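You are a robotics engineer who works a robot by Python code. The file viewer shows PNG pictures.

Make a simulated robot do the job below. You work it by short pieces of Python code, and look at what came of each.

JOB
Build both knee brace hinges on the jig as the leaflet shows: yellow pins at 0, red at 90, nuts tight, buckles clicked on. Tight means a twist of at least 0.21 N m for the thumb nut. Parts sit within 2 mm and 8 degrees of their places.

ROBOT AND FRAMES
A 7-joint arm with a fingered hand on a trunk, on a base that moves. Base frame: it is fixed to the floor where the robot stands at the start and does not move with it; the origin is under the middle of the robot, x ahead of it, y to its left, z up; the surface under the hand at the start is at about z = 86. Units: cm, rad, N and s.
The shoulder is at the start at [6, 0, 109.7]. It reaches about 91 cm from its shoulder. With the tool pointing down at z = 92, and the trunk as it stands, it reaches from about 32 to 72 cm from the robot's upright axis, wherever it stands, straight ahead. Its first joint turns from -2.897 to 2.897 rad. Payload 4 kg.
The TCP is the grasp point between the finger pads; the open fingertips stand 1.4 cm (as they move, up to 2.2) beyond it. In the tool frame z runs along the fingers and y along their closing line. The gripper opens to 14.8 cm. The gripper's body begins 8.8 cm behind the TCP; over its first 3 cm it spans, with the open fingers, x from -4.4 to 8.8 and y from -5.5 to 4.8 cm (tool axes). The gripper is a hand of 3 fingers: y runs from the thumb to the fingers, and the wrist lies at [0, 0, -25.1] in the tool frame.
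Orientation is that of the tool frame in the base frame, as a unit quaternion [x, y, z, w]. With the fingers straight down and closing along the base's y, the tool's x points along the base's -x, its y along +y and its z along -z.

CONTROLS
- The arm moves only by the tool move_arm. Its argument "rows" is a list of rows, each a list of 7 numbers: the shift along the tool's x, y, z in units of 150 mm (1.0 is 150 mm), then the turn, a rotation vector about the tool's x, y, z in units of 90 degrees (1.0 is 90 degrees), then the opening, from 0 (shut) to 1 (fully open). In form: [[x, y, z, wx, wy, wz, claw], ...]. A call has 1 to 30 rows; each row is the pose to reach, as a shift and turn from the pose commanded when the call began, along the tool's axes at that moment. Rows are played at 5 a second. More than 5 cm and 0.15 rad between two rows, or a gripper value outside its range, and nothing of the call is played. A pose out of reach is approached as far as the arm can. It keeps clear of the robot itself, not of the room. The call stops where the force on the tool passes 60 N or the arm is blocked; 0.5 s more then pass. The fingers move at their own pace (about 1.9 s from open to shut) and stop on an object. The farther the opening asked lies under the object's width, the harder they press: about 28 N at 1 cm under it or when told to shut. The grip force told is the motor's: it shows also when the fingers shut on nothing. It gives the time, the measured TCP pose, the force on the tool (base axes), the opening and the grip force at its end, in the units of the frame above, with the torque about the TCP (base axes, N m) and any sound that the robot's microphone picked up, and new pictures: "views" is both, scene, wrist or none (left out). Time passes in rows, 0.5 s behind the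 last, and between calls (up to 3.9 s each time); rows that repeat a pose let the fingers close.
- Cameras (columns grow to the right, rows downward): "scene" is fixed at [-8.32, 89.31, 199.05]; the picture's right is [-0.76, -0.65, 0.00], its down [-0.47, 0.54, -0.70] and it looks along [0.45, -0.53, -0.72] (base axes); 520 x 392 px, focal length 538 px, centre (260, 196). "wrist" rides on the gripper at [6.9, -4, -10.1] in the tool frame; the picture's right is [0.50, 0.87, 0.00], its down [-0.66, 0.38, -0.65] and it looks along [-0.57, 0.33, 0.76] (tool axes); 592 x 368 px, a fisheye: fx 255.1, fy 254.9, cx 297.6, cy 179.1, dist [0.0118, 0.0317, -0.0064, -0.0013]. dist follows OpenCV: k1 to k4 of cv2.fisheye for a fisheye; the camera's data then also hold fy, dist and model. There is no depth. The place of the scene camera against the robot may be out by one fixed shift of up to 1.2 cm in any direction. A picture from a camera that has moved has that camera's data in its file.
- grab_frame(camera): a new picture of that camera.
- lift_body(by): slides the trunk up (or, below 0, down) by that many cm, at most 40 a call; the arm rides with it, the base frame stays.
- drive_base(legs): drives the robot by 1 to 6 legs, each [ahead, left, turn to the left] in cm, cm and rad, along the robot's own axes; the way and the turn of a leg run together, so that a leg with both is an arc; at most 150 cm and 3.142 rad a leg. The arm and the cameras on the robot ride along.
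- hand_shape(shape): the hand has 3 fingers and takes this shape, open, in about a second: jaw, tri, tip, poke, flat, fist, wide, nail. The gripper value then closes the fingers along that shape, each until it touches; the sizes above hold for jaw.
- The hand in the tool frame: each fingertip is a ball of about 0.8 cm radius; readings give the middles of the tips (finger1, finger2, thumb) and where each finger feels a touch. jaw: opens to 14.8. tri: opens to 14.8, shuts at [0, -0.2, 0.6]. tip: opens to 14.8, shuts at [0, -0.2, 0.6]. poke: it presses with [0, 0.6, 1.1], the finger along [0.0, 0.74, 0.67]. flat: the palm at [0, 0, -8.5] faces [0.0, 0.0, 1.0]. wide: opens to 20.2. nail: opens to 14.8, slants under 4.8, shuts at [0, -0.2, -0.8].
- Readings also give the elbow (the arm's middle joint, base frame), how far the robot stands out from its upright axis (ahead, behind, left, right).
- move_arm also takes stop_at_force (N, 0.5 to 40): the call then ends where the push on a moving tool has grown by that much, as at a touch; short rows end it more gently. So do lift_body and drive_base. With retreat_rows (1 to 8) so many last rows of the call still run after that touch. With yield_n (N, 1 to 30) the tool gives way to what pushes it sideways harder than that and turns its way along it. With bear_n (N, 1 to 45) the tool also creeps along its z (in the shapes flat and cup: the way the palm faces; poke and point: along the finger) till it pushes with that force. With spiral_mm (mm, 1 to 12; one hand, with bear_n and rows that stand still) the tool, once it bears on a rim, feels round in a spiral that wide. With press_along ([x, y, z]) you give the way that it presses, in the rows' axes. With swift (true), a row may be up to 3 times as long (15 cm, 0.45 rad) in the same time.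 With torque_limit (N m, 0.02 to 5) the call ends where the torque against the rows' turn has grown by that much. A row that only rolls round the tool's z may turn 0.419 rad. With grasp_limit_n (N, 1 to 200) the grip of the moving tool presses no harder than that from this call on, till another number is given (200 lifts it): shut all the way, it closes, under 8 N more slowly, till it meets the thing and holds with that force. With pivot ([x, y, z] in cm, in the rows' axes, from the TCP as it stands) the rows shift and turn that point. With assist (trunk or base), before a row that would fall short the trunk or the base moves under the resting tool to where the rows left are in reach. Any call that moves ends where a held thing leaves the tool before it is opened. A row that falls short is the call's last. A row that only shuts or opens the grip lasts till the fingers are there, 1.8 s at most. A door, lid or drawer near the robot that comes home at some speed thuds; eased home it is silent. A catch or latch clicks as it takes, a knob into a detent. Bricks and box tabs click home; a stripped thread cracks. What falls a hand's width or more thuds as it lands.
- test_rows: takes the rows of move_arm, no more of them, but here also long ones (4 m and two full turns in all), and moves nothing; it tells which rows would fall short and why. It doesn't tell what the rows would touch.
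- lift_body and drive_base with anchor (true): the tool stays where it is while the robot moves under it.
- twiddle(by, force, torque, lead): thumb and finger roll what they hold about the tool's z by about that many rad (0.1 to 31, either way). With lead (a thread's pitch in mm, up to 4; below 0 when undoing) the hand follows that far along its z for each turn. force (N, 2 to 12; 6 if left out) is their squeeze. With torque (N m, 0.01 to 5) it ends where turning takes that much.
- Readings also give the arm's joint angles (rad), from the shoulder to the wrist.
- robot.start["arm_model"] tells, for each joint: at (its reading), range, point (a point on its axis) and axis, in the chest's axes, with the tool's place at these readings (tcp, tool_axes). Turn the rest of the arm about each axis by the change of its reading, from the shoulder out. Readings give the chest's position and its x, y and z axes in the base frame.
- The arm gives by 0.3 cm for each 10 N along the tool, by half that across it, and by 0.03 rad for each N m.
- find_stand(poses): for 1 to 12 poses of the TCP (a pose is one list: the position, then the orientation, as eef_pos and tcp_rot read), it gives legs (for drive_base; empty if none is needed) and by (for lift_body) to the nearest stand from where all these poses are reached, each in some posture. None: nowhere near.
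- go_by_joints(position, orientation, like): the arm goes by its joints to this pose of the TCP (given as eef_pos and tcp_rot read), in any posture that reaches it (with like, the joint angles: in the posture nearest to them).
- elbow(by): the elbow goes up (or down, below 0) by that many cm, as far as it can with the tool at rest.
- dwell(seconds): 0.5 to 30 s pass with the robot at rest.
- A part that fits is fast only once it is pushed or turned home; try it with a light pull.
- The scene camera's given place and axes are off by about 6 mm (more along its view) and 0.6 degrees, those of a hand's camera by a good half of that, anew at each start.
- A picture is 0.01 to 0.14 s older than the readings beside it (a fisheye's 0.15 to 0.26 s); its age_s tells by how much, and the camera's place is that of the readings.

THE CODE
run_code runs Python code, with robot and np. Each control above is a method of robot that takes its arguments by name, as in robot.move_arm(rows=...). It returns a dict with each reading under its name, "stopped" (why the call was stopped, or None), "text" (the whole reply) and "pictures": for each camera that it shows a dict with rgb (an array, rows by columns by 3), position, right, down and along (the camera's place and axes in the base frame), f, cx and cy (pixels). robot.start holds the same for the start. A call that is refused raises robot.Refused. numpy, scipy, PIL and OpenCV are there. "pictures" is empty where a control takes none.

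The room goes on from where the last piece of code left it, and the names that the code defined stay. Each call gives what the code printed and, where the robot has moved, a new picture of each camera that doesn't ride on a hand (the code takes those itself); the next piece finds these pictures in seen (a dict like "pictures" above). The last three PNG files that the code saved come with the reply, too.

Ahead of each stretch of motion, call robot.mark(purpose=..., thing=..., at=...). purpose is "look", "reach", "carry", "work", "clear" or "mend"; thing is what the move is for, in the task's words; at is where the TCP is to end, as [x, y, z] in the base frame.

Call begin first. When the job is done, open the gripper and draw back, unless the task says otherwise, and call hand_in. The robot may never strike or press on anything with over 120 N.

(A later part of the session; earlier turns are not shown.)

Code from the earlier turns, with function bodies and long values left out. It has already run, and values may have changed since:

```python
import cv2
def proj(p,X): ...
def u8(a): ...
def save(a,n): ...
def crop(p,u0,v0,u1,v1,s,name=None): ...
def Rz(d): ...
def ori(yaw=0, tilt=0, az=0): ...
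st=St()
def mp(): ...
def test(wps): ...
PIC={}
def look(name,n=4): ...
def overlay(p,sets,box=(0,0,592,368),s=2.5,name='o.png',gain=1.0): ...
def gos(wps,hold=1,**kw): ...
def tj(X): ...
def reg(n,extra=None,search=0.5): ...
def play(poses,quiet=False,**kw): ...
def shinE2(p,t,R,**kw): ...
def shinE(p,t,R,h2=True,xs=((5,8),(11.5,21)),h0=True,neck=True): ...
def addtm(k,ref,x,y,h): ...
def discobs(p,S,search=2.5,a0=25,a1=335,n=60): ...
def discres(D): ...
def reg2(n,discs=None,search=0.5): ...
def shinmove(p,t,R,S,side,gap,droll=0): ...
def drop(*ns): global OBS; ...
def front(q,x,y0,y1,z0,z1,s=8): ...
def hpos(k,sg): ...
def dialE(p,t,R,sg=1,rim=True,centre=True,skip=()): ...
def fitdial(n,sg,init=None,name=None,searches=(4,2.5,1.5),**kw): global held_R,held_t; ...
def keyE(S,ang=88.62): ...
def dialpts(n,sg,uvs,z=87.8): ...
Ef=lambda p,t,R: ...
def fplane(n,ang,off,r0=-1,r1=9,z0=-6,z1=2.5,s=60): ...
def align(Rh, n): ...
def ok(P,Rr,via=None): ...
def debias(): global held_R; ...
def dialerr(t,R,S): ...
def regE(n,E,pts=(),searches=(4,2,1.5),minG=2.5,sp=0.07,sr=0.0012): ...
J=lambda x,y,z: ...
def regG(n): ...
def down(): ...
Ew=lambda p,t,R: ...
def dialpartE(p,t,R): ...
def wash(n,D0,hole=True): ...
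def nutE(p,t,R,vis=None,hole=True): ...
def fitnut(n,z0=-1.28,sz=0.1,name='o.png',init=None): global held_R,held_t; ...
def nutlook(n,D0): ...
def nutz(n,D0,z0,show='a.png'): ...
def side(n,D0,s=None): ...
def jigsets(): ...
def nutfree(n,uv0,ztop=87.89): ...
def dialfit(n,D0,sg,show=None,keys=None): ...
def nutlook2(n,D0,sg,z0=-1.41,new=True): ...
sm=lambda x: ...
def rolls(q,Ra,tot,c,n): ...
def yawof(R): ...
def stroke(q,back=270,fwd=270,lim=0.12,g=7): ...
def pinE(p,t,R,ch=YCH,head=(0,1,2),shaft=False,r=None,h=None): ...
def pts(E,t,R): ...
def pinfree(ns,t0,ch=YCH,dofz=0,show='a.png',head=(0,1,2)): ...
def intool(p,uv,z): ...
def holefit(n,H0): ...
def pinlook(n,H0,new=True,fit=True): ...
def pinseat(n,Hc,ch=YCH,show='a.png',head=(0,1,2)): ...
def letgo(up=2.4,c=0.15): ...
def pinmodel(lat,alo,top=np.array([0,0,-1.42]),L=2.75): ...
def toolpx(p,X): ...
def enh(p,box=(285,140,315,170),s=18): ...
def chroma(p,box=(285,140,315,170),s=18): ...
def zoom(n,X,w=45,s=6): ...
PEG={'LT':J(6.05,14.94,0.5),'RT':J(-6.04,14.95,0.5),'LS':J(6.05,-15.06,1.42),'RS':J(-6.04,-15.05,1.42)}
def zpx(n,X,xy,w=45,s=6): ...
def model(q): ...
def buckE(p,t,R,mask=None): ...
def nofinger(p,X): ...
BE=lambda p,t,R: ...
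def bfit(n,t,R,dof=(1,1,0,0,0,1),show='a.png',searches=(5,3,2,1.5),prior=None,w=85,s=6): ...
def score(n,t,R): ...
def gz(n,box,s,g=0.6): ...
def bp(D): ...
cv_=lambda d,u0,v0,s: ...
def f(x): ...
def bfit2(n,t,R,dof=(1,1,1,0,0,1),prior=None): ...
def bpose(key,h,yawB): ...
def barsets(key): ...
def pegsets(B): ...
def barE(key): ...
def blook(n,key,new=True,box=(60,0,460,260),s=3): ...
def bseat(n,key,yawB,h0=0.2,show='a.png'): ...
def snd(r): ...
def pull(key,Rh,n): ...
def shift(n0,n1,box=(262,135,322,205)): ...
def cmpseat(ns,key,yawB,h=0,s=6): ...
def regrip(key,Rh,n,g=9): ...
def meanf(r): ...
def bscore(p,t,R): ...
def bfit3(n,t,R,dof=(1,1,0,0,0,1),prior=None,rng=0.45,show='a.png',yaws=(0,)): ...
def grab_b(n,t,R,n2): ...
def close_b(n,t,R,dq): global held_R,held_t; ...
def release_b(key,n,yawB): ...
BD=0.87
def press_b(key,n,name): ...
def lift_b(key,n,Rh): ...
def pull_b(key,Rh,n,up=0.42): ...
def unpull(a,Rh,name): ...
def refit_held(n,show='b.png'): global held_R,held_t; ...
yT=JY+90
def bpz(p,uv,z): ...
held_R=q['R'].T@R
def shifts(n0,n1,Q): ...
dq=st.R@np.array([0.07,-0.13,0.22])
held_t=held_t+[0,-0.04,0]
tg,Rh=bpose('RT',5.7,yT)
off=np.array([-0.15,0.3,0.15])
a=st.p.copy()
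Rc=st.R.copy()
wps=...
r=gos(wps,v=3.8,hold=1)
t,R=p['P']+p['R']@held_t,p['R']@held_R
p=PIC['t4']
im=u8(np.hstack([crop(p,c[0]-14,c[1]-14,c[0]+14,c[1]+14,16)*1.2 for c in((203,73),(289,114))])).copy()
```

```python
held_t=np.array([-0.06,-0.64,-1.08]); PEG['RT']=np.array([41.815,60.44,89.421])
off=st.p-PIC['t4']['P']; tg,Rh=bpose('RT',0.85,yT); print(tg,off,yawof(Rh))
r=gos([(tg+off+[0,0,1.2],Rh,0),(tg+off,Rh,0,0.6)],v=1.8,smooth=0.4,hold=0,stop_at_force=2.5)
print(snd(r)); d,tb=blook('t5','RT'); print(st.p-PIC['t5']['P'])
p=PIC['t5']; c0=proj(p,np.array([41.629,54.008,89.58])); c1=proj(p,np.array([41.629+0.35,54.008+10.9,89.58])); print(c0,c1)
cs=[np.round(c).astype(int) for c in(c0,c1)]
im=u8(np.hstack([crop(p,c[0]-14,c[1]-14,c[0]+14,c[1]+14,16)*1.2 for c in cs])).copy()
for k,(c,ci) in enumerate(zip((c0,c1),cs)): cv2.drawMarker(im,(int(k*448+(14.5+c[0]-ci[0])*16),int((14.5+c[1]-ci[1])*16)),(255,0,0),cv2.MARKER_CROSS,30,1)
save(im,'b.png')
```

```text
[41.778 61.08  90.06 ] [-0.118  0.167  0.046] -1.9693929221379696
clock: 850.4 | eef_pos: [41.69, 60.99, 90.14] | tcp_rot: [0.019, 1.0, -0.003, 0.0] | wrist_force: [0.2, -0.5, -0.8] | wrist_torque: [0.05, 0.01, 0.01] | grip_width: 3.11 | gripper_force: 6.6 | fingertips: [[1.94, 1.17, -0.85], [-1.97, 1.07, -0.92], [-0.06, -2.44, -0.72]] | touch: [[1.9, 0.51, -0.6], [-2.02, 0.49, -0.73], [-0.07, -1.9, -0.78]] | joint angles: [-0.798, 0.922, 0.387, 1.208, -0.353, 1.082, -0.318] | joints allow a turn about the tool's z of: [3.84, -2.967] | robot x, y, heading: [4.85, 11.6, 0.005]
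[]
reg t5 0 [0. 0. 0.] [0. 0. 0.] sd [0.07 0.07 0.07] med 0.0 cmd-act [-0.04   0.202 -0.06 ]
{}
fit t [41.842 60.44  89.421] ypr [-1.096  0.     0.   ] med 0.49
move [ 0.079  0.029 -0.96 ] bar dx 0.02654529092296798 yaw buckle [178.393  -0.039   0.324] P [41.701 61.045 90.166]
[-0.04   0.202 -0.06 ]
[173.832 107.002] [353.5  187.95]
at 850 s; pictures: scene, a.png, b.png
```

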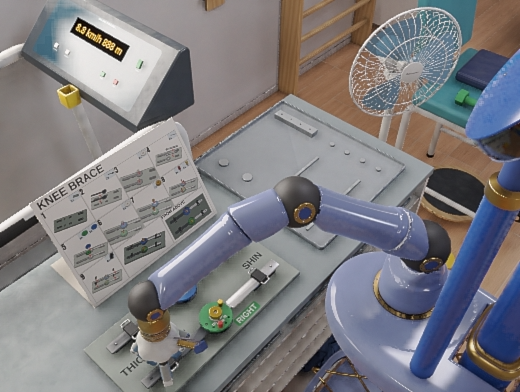

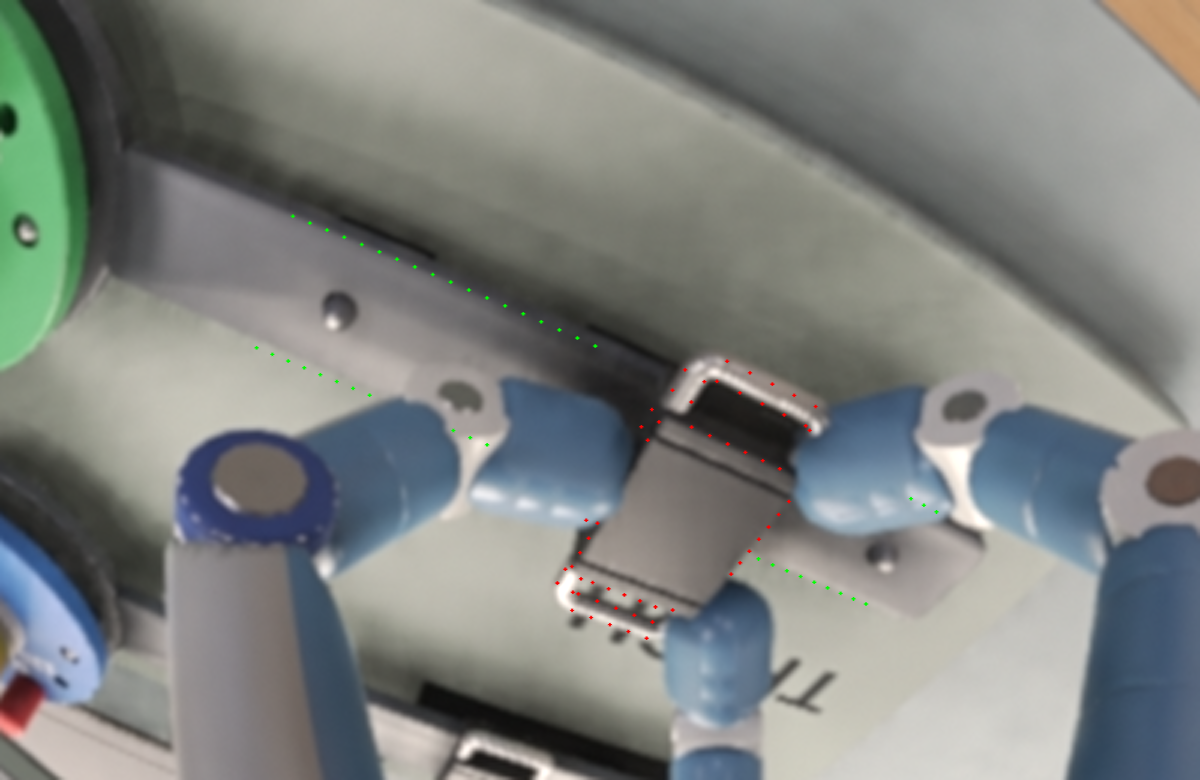

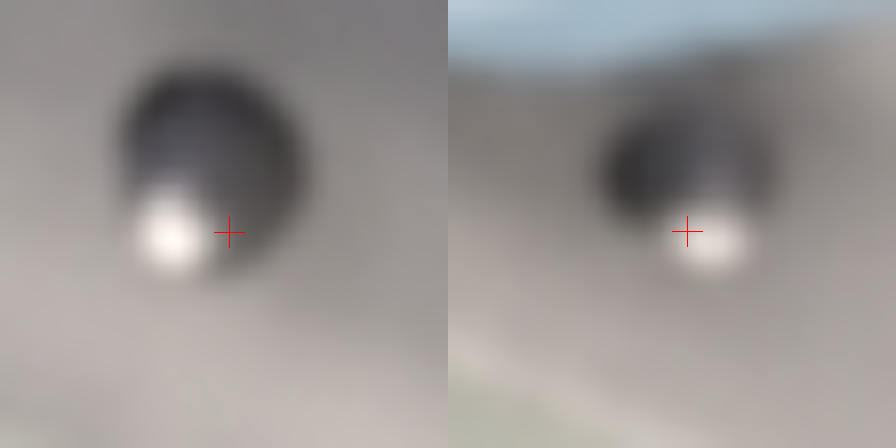

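```python
def pegfrom(p,u0,u1,D=10.87):
    f=lambda z:np.linalg.norm(bpz(p,u0,z)-bpz(p,u1,z))-D
    from scipy.optimize import brentq
    z=brentq(f,88.5,90.6); A,B=bpz(p,u0,z),bpz(p,u1,z); G=A+(B-A)*6.43/D
    return G,np.degrees(np.arctan2(*(B-A)[1::-1]))
def pinc(p,g,r):
    # centre of a dark round pin by its outline
    im=cv2.cvtColor(p['rgb'].astype(np.float32),cv2.COLOR_RGB2GRAY); from scipy.ndimage import map_coordinates as mc
    best=None; an=np.radians(np.arange(-200,21,10))
    for du in np.arange(-3,3.01,0.1):
        for dv in np.arange(-3,3.01,0.1):
            s=lambda rr:mc(im,[g[1]+dv+rr*np.sin(an),g[0]+du+rr*np.cos(an)],order=1)
            v=np.mean(np.sqrt(np.clip(s(r+1)-s(r-1),0,None)))
            if best is None or v>best[0]: best=(v,g[0]+du,g[1]+dv)
    return np.array(best[1:])
ims=[]
for n,key,g0,g1 in(('s9','LT',(172.8,101.8),(352,188.9)),('s10','LT',(167.6,108.5),(355,197)),('s14','LT',None,(354.2,195.5)),('t5','RT',(172.7,103.3),(353.6,184.9))):
    p=PIC[n]
    if g0 is None: g0=proj(p,np.array([53.63,53.81,89.58]))
    u0,u1=pinc(p,g0,6.3),pinc(p,g1,5.3); G,yw=pegfrom(p,u0,u1)
    print(n,u0,u1,'peg',G,'bar yaw %.2f'%yw,'peg in tool',p['R'].T@(G-p['P']))
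    row=[]
    for u in(u0,u1):
        c=np.round(u).astype(int); im=u8(crop(p,c[0]-11,c[1]-11,c[0]+11,c[1]+11,10)*1.2).copy(); cv2.drawMarker(im,(int((11.5+u[0]-c[0])*10),int((11.5+u[1]-c[1])*10)),(255,0,0),cv2.MARKER_CROSS,20,1); row.append(im)
    ims.append(np.vstack(row))
save(np.hstack(ims),'a.png'); print(held_t)
shifts('s14','t5',dict(nearcorner=(297,123,7),seamL=(283,145,6),farc=(275,207,5),farc2=(249,196,7),seamL2=(253,186,5)))
```

```text
s9 [172.6 101.9] [352.2 188.4] peg [53.798 60.237 89.58 ] bar yaw 88.40 peg in tool [-0.01  -0.696  0.456]
s10 [167.8 107.9] [355.2 196.8] peg [53.772 60.212 89.626] bar yaw 88.33 peg in tool [ 0.029 -0.646 -0.254]
s14 [167.809 105.006] [354.  194.3] peg [53.793 60.2   89.622] bar yaw 88.09 peg in tool [ 0.067 -0.724 -0.114]
t5 [172.6 103. ] [353.8 181.9] peg [41.603 60.284 89.452] bar yaw 89.24 peg in tool [ 0.069 -0.76   0.72 ]
[-0.06 -0.64 -1.08]
nearcorner [-1.125 -0.375] 0.966
seamL [-0.75   0.875] 0.984
farc [1.125 1.875] 0.915
farc2 [1.25 2.75] 0.876
seamL2 [0.875 3.125] 0.983
at 850 s; pictures: a.png
```

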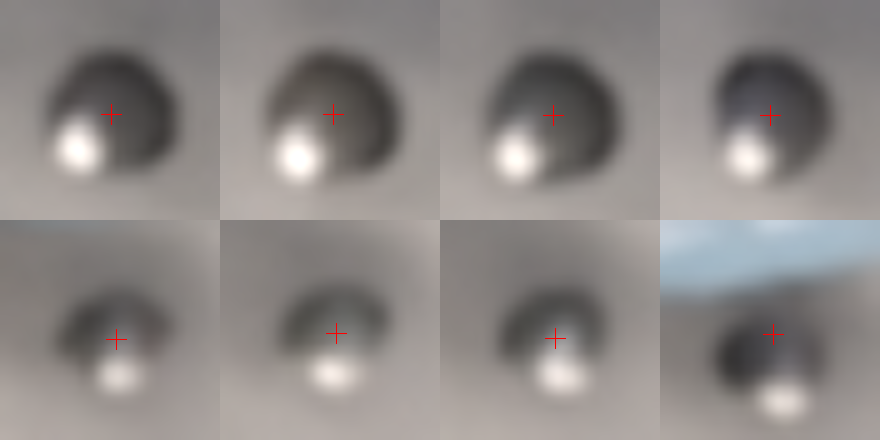

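```python
p=PIC['t5']; G,yw=pegfrom(p,(172.6,103.0),(353.8,184.7)); gt=p['R'].T@(G-p['P']); print(G,yw,gt)
dq=p['R']@np.array([gt[0]-0.03,gt[1]+0.715,0]); print(dq, 'h now', gt[2]+0.254+0.31+0.09-(1.233+0.09-1.08))
```

```text
[41.621 60.324 89.59 ] 88.30794534675714 [ 0.052 -0.72   0.582]
[-0.023 -0.004  0.   ] h now 0.9926611852822886
at 850 s; pictures: none, as the robot has not moved
```

```python
a=st.p+dq; Rh=st.R.copy(); z0=mp()[2]
ps=[(a-[0,0,z],Rh,0) for z in [0.2]+list(np.arange(0.4,1.21,0.1))]
r=play(ps,stop_at_force=2.5); print(snd(r),'sank',z0-mp()[2])
p=look('t6'); u0,u1=pinc(p,(168,107),6.3),pinc(p,(356,194),5.3); G,yw=pegfrom(p,u0,u1); print(u0,u1,G,yw,p['R'].T@(G-p['P']),p['P'])
shifts('t5','t6',dict(nearcorner=(297,123,7),seamL=(283,145,6),farc=(275,208,5),farc2=(250,198,7),seamL2=(253,188,5),thumb=(245,169,7),f1=(343,174,7),f2=(297,203,7)))
save(np.hstack([crop(PIC[n],150,80,400,245,3.8) for n in('t5','t6')]),'a.png')
```

```text
clock: 852.0 | eef_pos: [41.61, 61.15, 89.68] | tcp_rot: [0.019, 1.0, -0.003, 0.001] | wrist_force: [-0.5, -0.1, 1.1] | wrist_torque: [0.0, -0.02, -0.01] | grip_width: 3.16 | gripper_force: 6.9 | fingertips: [[1.94, 1.17, -0.85], [-1.97, 1.07, -0.92], [0.0, -2.44, -0.94]] | touch: [[1.81, 0.51, -0.8], [-1.83, 0.47, -0.58], [0.07, -1.98, -0.76]] | joint angles: [-0.799, 0.929, 0.384, 1.211, -0.354, 1.072, -0.316] | joints allow a turn about the tool's z of: [4.014, -2.967] | robot x, y, heading: [4.85, 11.6, 0.005] | stopped in row 6: the force on the tool changed by as much as was asked; the commanded pose now lies on the row's line, as far along as the tool got
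[] sank 0.45999999999999375
[167.9 109.9] [355.2 192.7] [41.688 60.46  89.67 ] 88.36477231566124 [-0.02  -0.69  -0.019] [41.694 61.15  89.646]
nearcorner [ 0.25  -0.125] 0.962
seamL [ 0.25  -0.125] 0.991
farc [-0.375  1.875] 0.852
farc2 [-0.75  1.75] 0.952
seamL2 [-0.25  1.  ] 0.992
thumb [-0.125  0.125] 0.994
f1 [0.25  0.125] 0.986
f2 [-0.25   1.125] 0.966
at 852 s; pictures: scene, a.png
```

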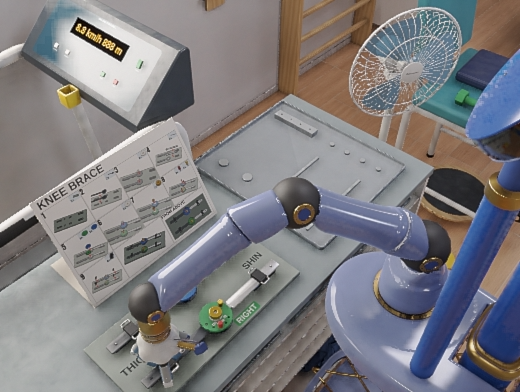

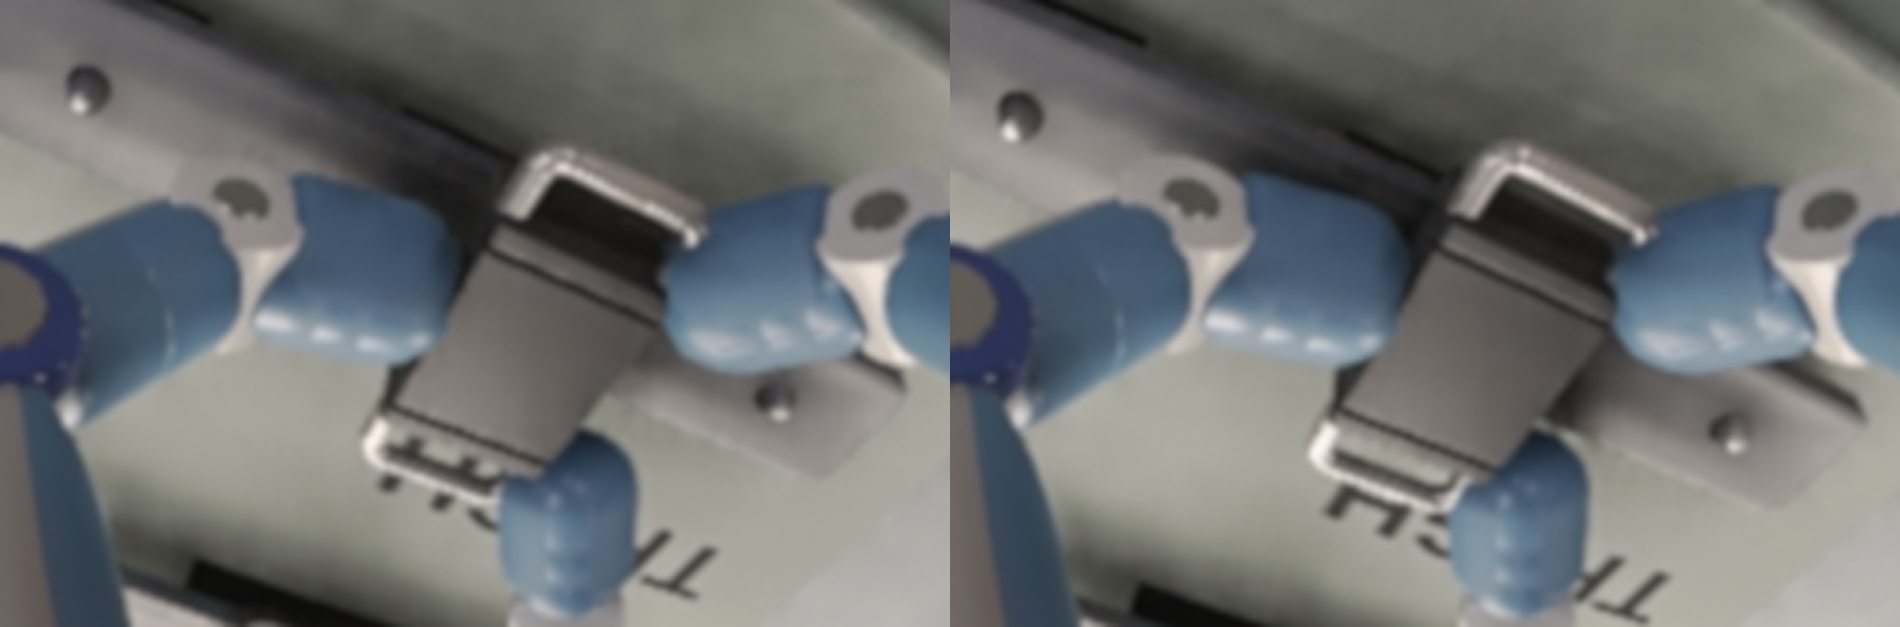

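```python
a=st.p+[0.11,-0.02,0]; z0=mp()[2]; print(st.p,mp())
r=play([(a+[0,0,0.03],Rh,0)]); 
r=play([(a-[0,0,z],Rh,0) for z in (0.08,0.16,0.24,0.32,0.4,0.48)],stop_at_force=3); print(snd(r),'sank',z0-mp()[2])
p=look('t7'); u0,u1=pinc(p,(167,110),6.3),pinc(p,(356,195),5.3); G,yw=pegfrom(p,u0,u1); print(u0,u1,G,yw,p['R'].T@(G-p['P']),p['P'])
shifts('t5','t7',dict(nearcorner=(297,123,7),seamL=(283,145,6),farc=(275,208,5),farc2=(250,198,7),seamL2=(253,188,5),thumb=(245,169,7),f1=(343,174,7),f2=(297,203,7)))
save(np.hstack([crop(PIC[n],150,80,400,245,3.8) for n in('t6','t7')]),'a.png')
```

```text
[41.638 61.243 89.68 ] [41.61 61.15 89.68]
clock: 852.7 | eef_pos: [41.8, 61.08, 89.68] | tcp_rot: [0.019, 1.0, -0.003, 0.0] | wrist_force: [-0.9, -0.6, 1.3] | wrist_torque: [-0.01, -0.01, 0.02] | grip_width: 3.15 | gripper_force: 6.8 | fingertips: [[1.94, 1.17, -0.85], [-1.97, 1.07, -0.92], [0.0, -2.44, -0.94]] | touch: [[1.81, 0.49, -0.67], [-1.8, 0.49, -0.67], [0.03, -1.87, -0.8]] | joint angles: [-0.798, 0.929, 0.386, 1.211, -0.354, 1.072, -0.318] | joints allow a turn about the tool's z of: [4.014, -2.967] | robot x, y, heading: [4.85, 11.6, 0.005]
clock: 854.0 | eef_pos: [41.77, 61.11, 89.43] | tcp_rot: [0.019, 1.0, -0.003, 0.0] | wrist_force: [1.0, 0.4, -0.3] | wrist_torque: [0.05, -0.01, -0.02] | grip_width: 3.15 | gripper_force: 7.0 | fingertips: [[1.94, 1.17, -0.85], [-1.97, 1.07, -0.92], [0.0, -2.44, -0.94]] | touch: [[1.79, 0.49, -0.68], [-1.82, 0.48, -0.62], [-0.01, -1.91, -0.86]] | joint angles: [-0.798, 0.932, 0.384, 1.208, -0.354, 1.072, -0.319] | joints allow a turn about the tool's z of: [4.014, -2.967] | robot x, y, heading: [4.85, 11.6, 0.005] | stopped in row 4: the force on the tool changed by as much as was asked; the commanded pose now lies on the row's line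, as far along as the tool got
[] sank 0.25
[167.6 108.6] [357.  193.1] [41.69  60.449 89.683] 88.19780897330315 [ 0.113 -0.682 -0.155] [41.829 61.125 89.523]
nearcorner [0.625 0.625] 0.959
seamL [0.875 0.75 ] 0.985
farc [-5.  -0.5] 0.821
farc2 [-0.5   1.25] 0.952
seamL2 [-0.25   0.875] 0.995
thumb [0.125 0.25 ] 0.994
f1 [0.625 0.125] 0.99
f2 [0.   0.75] 0.975
at 854 s; pictures: scene, a.png
```

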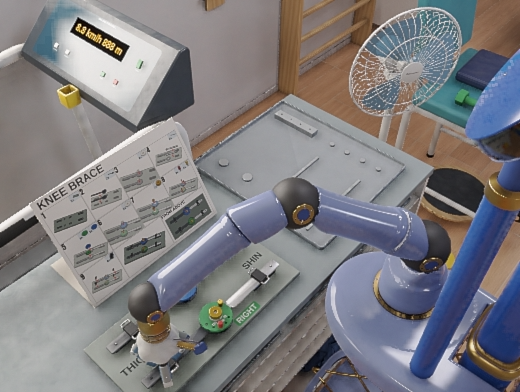

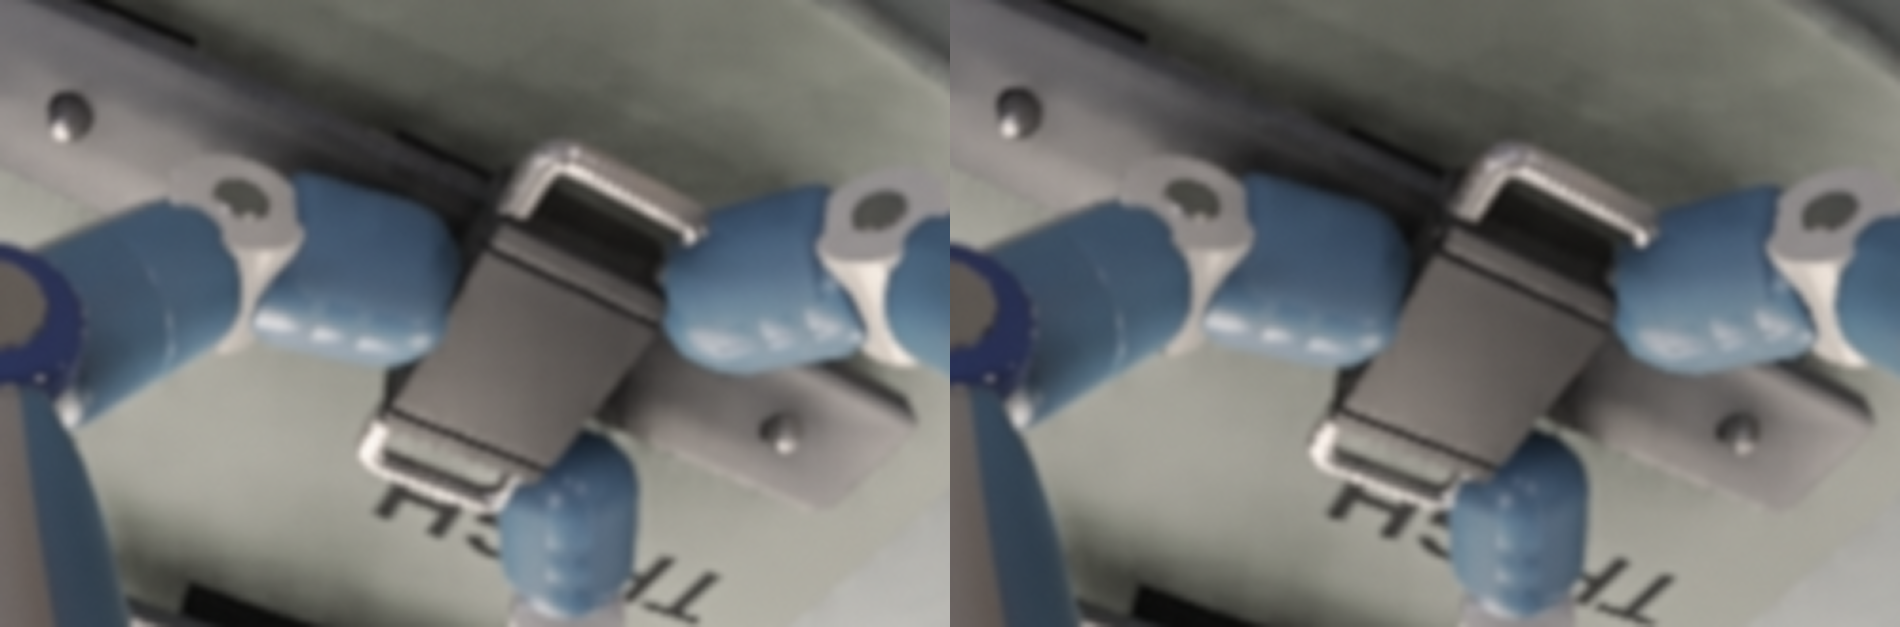

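```python
PEG['RT']=np.array([41.82,60.47,89.421])
robot.mark(purpose='reach',thing='top of the right thigh buckle',at=[float(x) for x in PEG['RT']+[0,0,2.05]])
p=release_b('RT','t8',yT)
cmpseat(('t8',),'RT',yT,s=8)
t,R=bfit3('t8',PEG['RT']+[0,0,BD+0.3],Rz(yT),rng=0.15,show='b.png'); print(t-PEG['RT'],st.p-p['P'])
```

```text
clock: 856.5 | eef_pos: [41.9, 60.23, 91.67] | tcp_rot: [0.019, 1.0, -0.002, 0.0] | wrist_force: [0.6, -0.3, -0.1] | wrist_torque: [0.01, 0.02, -0.02] | grip_width: 3.66 | gripper_force: 0.1 | fingertips: [[2.18, 1.2, -0.89], [-2.17, 1.29, -0.92], [0.01, -2.65, -0.93]] | joint angles: [-0.778, 0.881, 0.393, 1.236, -0.344, 1.093, -0.328] | joints allow a turn about the tool's z of: [4.014, -2.967] | robot x, y, heading: [4.85, 11.6, 0.005]
[]
reg t8 0 [ 0.039 -0.004 -0.02 ] [-0.064 -0.003 -0.067] sd [0.056 0.034 0.055] med 0.28 cmd-act [-0.132  0.202 -0.225]
{'jH': 0.23, 'jT': 0.53}
[41.952 60.268 91.696]
t8 t [41.812 60.447 90.591] ypr [177.324   0.      0.   ] score 0.86 in tool [0.148 0.18  1.104]
[-0.008 -0.023  1.17 ] [-0.132  0.202 -0.225]
at 856 s; pictures: scene, a.png, b.png
```

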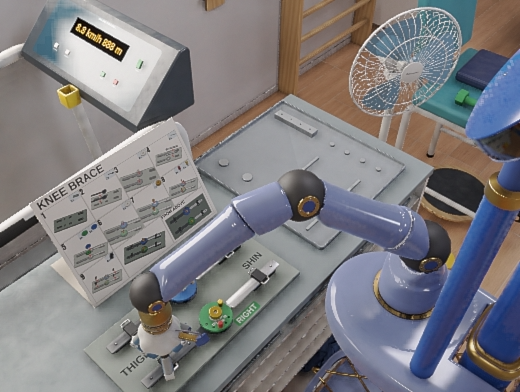

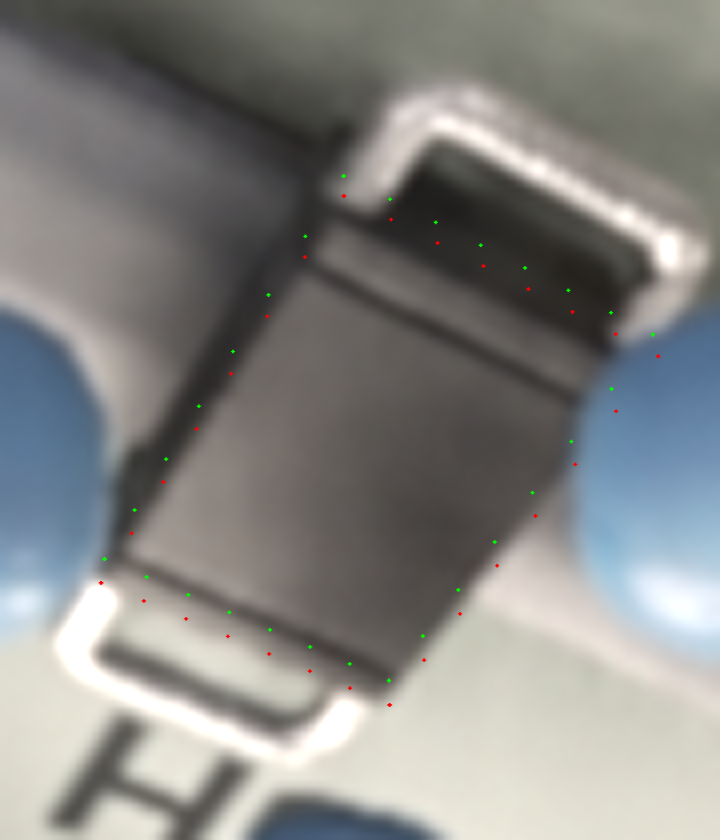

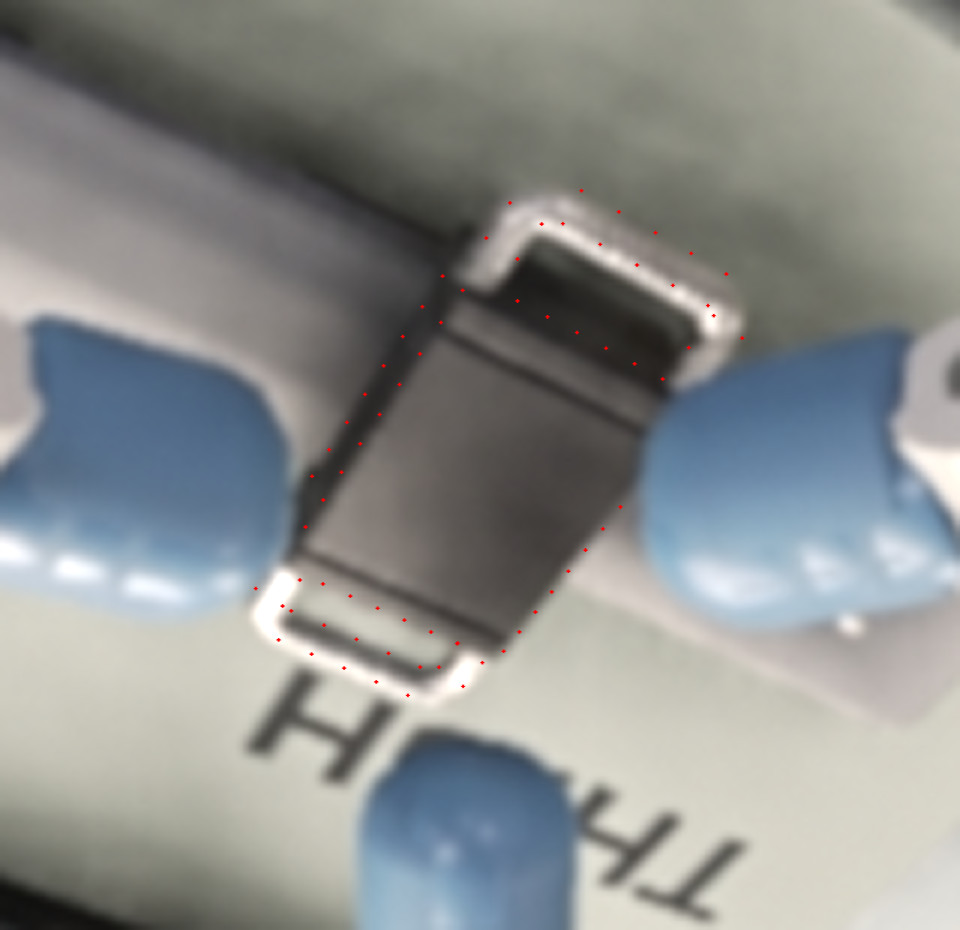

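```python
Rh=st.R.copy()
r=press_b('RT','t8','right thigh buckle')
robot.mark(purpose='reach',thing='right thigh buckle, for a light pull',at=[float(x) for x in PEG['RT']+[0,0.58,0.06]])
p=lift_b('RT','t9',Rh); print(st.p-p['P'])
cmpseat(('t8','t9'),'RT',yT,s=8)
```

```text
clock: 859.1 | eef_pos: [41.69, 60.5, 90.28] | tcp_rot: [0.019, 1.0, 0.001, 0.002] | wrist_force: [-0.8, -0.9, 23.5] | wrist_torque: [0.03, 0.0, -0.02] | grip_width: 0.0 | gripper_force: 28.3 | fingertips: [[0.5, 0.23, -0.88], [-0.46, 0.31, -0.89], [-0.05, -0.55, -0.94]] | touch: [[0.29, 0.06, -0.54], -, -] | joint angles: [-0.785, 0.906, 0.387, 1.237, -0.349, 1.061, -0.321] | joints allow a turn about the tool's z of: [4.014, -2.967] | robot x, y, heading: [4.85, 11.6, 0.005] | heard: snap
['heard: snap']
clock: 860.8 | eef_pos: [42.02, 60.81, 91.32] | tcp_rot: [0.019, 1.0, -0.003, -0.001] | wrist_force: [-0.1, 0.0, -0.3] | wrist_torque: [0.03, -0.02, 0.0] | grip_width: 4.55 | gripper_force: 0.0 | fingertips: [[2.52, 1.36, -0.77], [-2.52, 1.41, -0.8], [0.01, -2.96, -0.8]] | joint angles: [-0.791, 0.902, 0.389, 1.208, -0.344, 1.1, -0.328] | joints allow a turn about the tool's z of: [3.84, -2.967] | robot x, y, heading: [4.85, 11.6, 0.005]
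[]
reg t9 0 [ 0.062 -0.066  0.03 ] [-0.031 -0.068 -0.063] sd [0.066 0.032 0.067] med 0.23 cmd-act [-0.163  0.229 -0.157]
{'jH': 0.1}
[42.018 60.82  91.327]
[-0.163  0.229 -0.157]
at 861 s; pictures: scene, a.png
```

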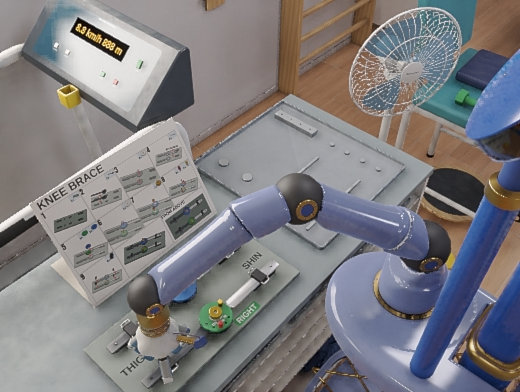

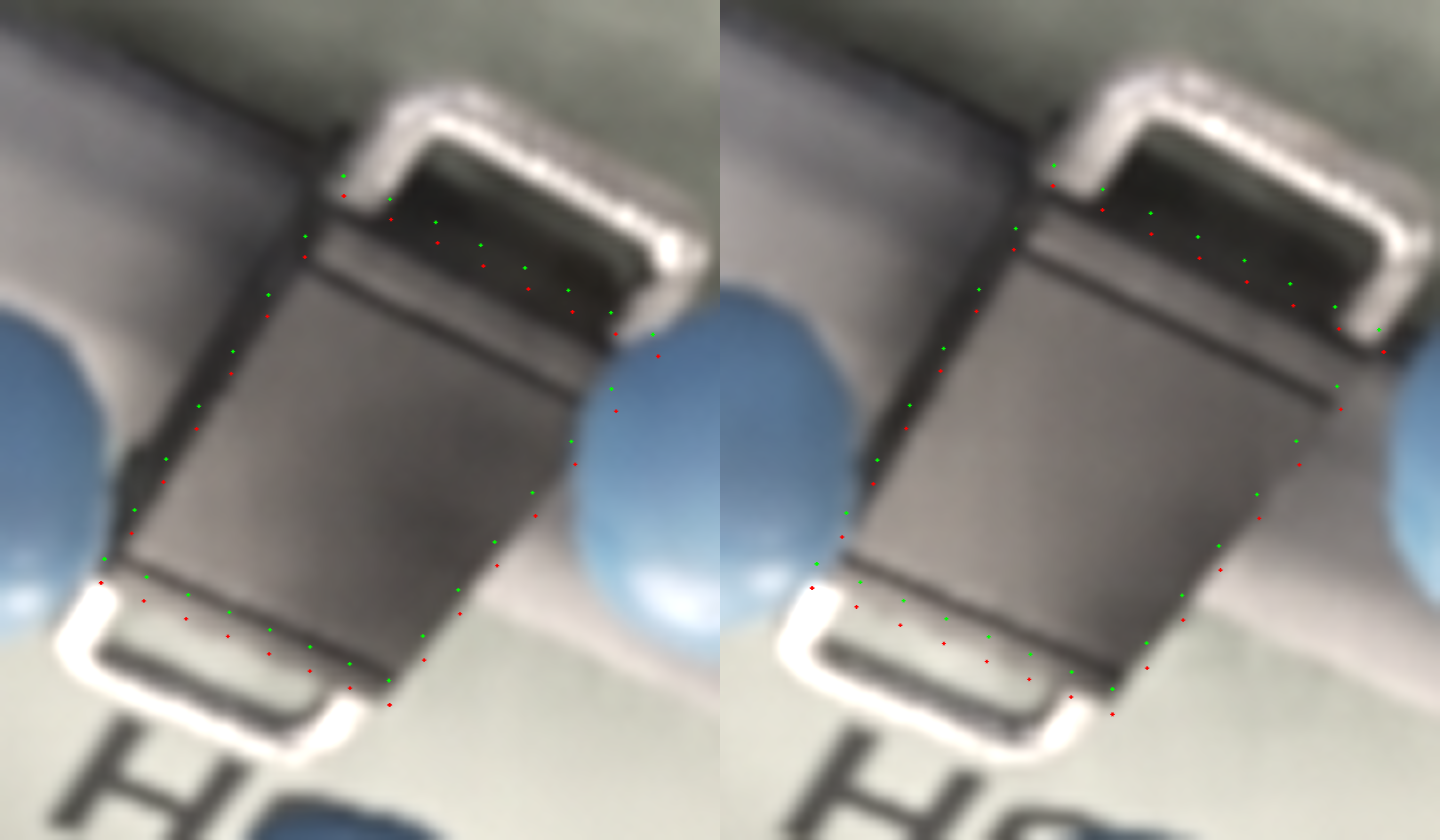

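```python
robot.mark(purpose='work',thing='light pull on the right thigh buckle',at=[float(x) for x in PEG['RT']+[0,0.58,0.45]])
a,r=pull_b('RT',Rh,'t9')
```

```text
clock: 862.0 | eef_pos: [41.65, 61.14, 89.47] | tcp_rot: [0.019, 1.0, -0.003, -0.001] | wrist_force: [-0.1, 0.0, 0.0] | wrist_torque: [-0.02, 0.02, 0.01] | grip_width: 4.03 | gripper_force: 0.1 | fingertips: [[2.52, 1.36, -0.77], [-2.52, 1.41, -0.8], [0.01, -2.96, -0.8]] | joint angles: [-0.801, 0.932, 0.38, 1.213, -0.353, 1.066, -0.316] | joints allow a turn about the tool's z of: [4.014, -2.967] | robot x, y, heading: [4.85, 11.6, 0.005]
clock: 864.1 | eef_pos: [41.64, 61.13, 89.52] | tcp_rot: [0.019, 1.0, -0.003, 0.001] | wrist_force: [-0.3, 0.0, 2.2] | mean force: [-0.44, -0.59, 0.68] | wrist_torque: [0.03, -0.03, 0.02] | grip_width: 3.13 | gripper_force: 9.2 | fingertips: [[1.75, 1.06, -0.96], [-1.8, 1.17, -0.97], [-0.01, -2.38, -0.73]] | touch: [[1.8, 0.41, -0.6], [-1.8, 0.46, -0.52], [-0.02, -1.9, -0.82]] | joint angles: [-0.801, 0.93, 0.382, 1.215, -0.353, 1.065, -0.318] | joints allow a turn about the tool's z of: [4.014, -2.967] | robot x, y, heading: [4.85, 11.6, 0.005]
[]
clock: 865.5 | eef_pos: [41.67, 61.13, 89.91] | tcp_rot: [0.019, 1.0, -0.003, 0.0] | wrist_force: [-1.9, 1.2, -0.8] | mean force: [-1.96, 0.4, -1.58] | wrist_torque: [0.0, 0.01, 0.03] | grip_width: 3.02 | gripper_force: 9.0 | fingertips: [[1.75, 1.06, -0.96], [-1.85, 1.09, -0.93], [-0.01, -2.38, -0.73]] | touch: [[1.75, 0.53, -0.35], [-1.81, 0.57, -0.63], [0.06, -1.92, -0.64]] | joint angles: [-0.799, 0.925, 0.384, 1.208, -0.349, 1.075, -0.319] | joints allow a turn about the tool's z of: [4.014, -2.967] | robot x, y, heading: [4.85, 11.6, 0.005] | heard: pop
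pull -1.58 rose 0.39000000000000057 ['heard: pop']
at 865 s; pictures: scene, a.png
```

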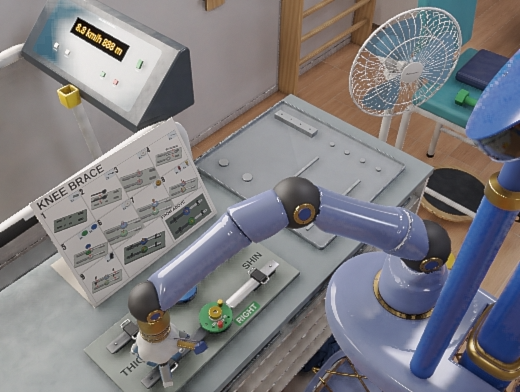

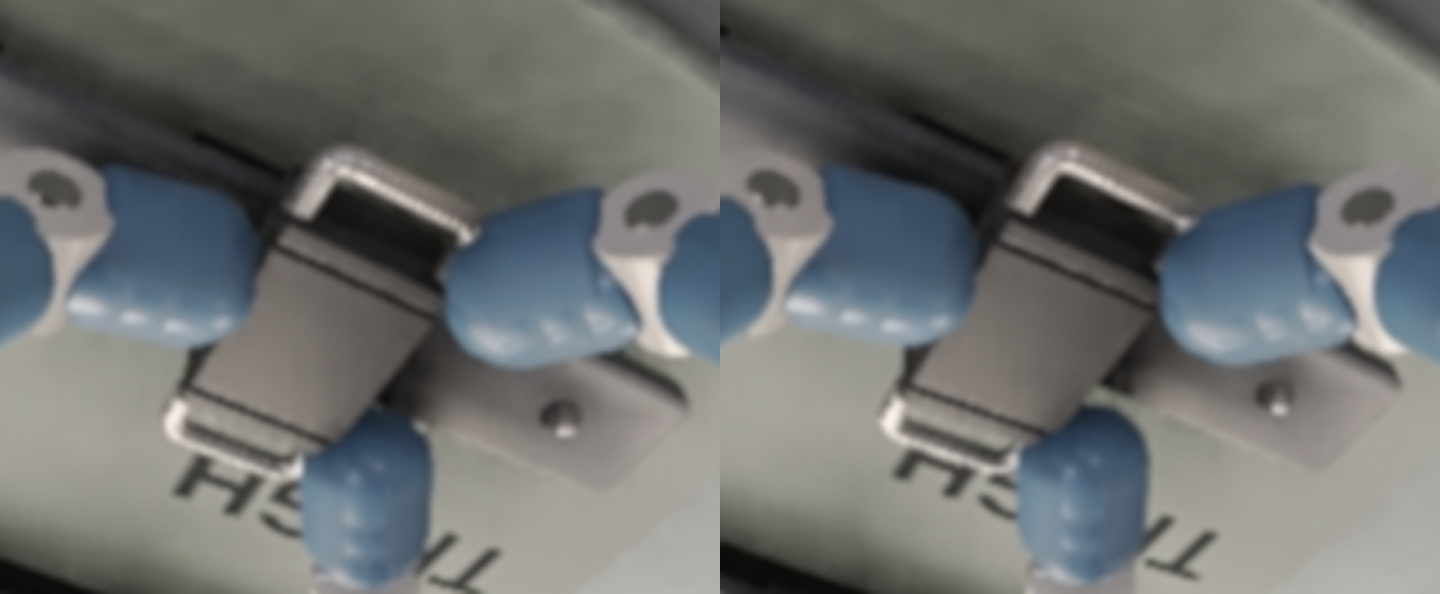

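```python
robot.mark(purpose='mend',thing='right thigh buckle, lifted clear and set on its peg again',at=[float(x) for x in PEG['RT']+[0,0.58,0.1]])
r=play([(a+[0,0,z],Rh,0) for z in (0.65,0.9,1.1)]); print(snd(r))
p=look('t10')
Q=dict(nearcorner=(295,123,7),seamL=(281,146,6),farc=(277,209,5),farc2=(249,196,7),seamL2=(253,188,5),thumb=(245,169,7),f1=(343,174,7),f2=(297,203,7))
shifts('t9a','t10',Q)
for n,g0,g1 in(('t9a',(167.6,106),(356,195.5)),('t9b',(172,102),(354.5,190)),('t10',(175,98),(352,183))):
    q=PIC[n]; u0,u1=pinc(q,g0,6.3),pinc(q,g1,5.3); G,yw=pegfrom(q,u0,u1); print(n,u0,u1,G,yw,q['R'].T@(G-q['P']),q['P'],q['cp'])
save(np.hstack([crop(PIC[n],150,80,400,245,3.8) for n in('t9a','t10')]),'a.png')
```

```text
clock: 866.4 | eef_pos: [41.83, 61.09, 90.67] | tcp_rot: [0.019, 1.0, -0.003, 0.001] | wrist_force: [-0.3, -0.1, -0.9] | wrist_torque: [0.0, 0.02, 0.02] | grip_width: 3.02 | gripper_force: 9.2 | fingertips: [[1.75, 1.06, -0.96], [-1.91, 1.11, -0.85], [-0.01, -2.38, -0.73]] | touch: [[1.64, 0.47, -0.34], [-1.81, 0.52, -0.62], [-0.09, -1.87, -0.59]] | joint angles: [-0.798, 0.916, 0.386, 1.203, -0.347, 1.091, -0.323] | joints allow a turn about the tool's z of: [3.84, -2.967] | robot x, y, heading: [4.86, 11.6, 0.005]
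[]
nearcorner [ 0.625 -1.   ] 0.958
seamL [ 0.875 -0.875] 0.987
farc [-2.125 -1.625] 0.872
farc2 [-1.25  -0.875] 0.974
seamL2 [-0.625 -0.75 ] 0.988
thumb [-0.75 -0.25] 0.985
f1 [-1.25  -0.375] 0.985
f2 [-1.625 -2.125] 0.982
t9a [167.1 109. ] [355.3 195.4] [41.584 60.496 89.683] 87.36715221669003 [ 0.018 -0.685 -0.202] [41.628 61.178 89.476] [41.692 61.278 89.324]
t9b [169.9 105. ] [353.9 189.7] [41.641 60.523 89.708] 87.46708851312363 [ 0.033 -0.722  0.221] [41.702 61.245 89.924] [41.692 61.278 89.744]
t10 [176.4 100.5] [349.  184.6] [42.055 60.462 89.639] 86.35523320153989 [-0.208 -0.677  1.006] [41.872 61.153 90.64 ] [41.692 61.278 90.424]
at 866 s; pictures: scene, a.png
```

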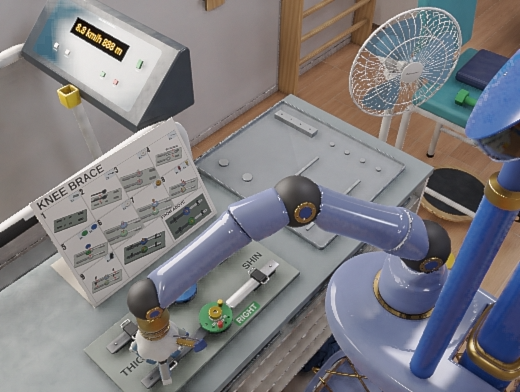

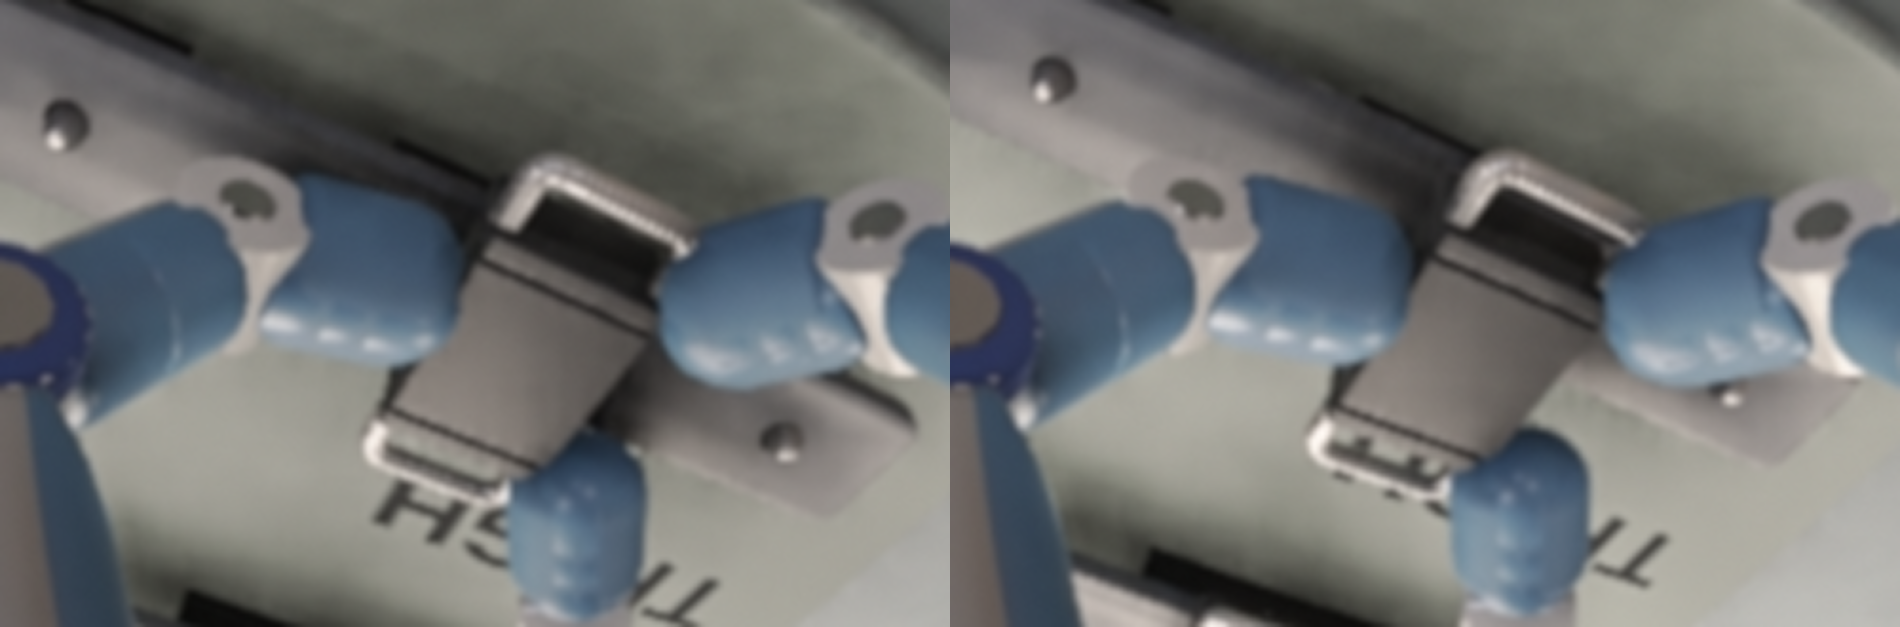

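```python
b=a+[0.0,0.0,0]; z0=mp()[2]
ps=[(b+[0,0,z],Rh,0) for z in (0.85,0.65,0.5,0.4,0.3,0.2,0.1,0.0,-0.1,-0.2)]
r=play(ps,stop_at_force=3); print(snd(r),'sank',z0-mp()[2])
q=look('t11'); shifts('t9a','t11',Q)
u0,u1=pinc(q,(167.6,108),6.3),pinc(q,(355.5,195),5.3); G,yw=pegfrom(q,u0,u1); print(u0,u1,G,yw,q['R'].T@(G-q['P']),q['P'],q['cp'])
save(np.hstack([crop(PIC[n],150,80,400,245,3.8) for n in('t9a','t11')]),'a.png')
```

```text
clock: 868.1 | eef_pos: [41.72, 61.09, 89.97] | tcp_rot: [0.019, 1.0, -0.003, 0.0] | wrist_force: [0.4, 0.2, 1.5] | wrist_torque: [0.04, 0.01, 0.01] | grip_width: 3.13 | gripper_force: 8.8 | fingertips: [[1.82, 1.04, -0.99], [-1.91, 1.11, -0.85], [-0.02, -2.39, -0.79]] | touch: [[1.6, 0.42, -0.42], [-1.75, 0.35, -0.43], [0.03, -1.92, -0.7]] | joint angles: [-0.799, 0.925, 0.382, 1.206, -0.349, 1.079, -0.321] | joints allow a turn about the tool's z of: [4.014, -2.967] | robot x, y, heading: [4.85, 11.6, 0.005] | stopped in row 6: the force on the tool changed by as much as was asked; the commanded pose now lies on the row's line, as far along as the tool got
[] sank 0.7000000000000028
nearcorner [-0.375 -0.5  ] 0.972
seamL [-0.5 -0.5] 0.988
farc [-2.125 -1.125] 0.921
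farc2 [-1.75  -0.125] 0.989
seamL2 [-1.375  0.   ] 0.996
thumb [-1.125 -0.375] 0.991
f1 [-1.375  0.125] 0.994
f2 [-2.125 -1.125] 0.987
[170.6 105.8] [358.5 198. ] [41.592 60.613 90.351] 85.67212685126223 [ 0.187 -0.518 -0.368] [41.798 61.12  89.98 ] [41.692 61.278 89.97 ]
at 868 s; pictures: scene, a.png
```

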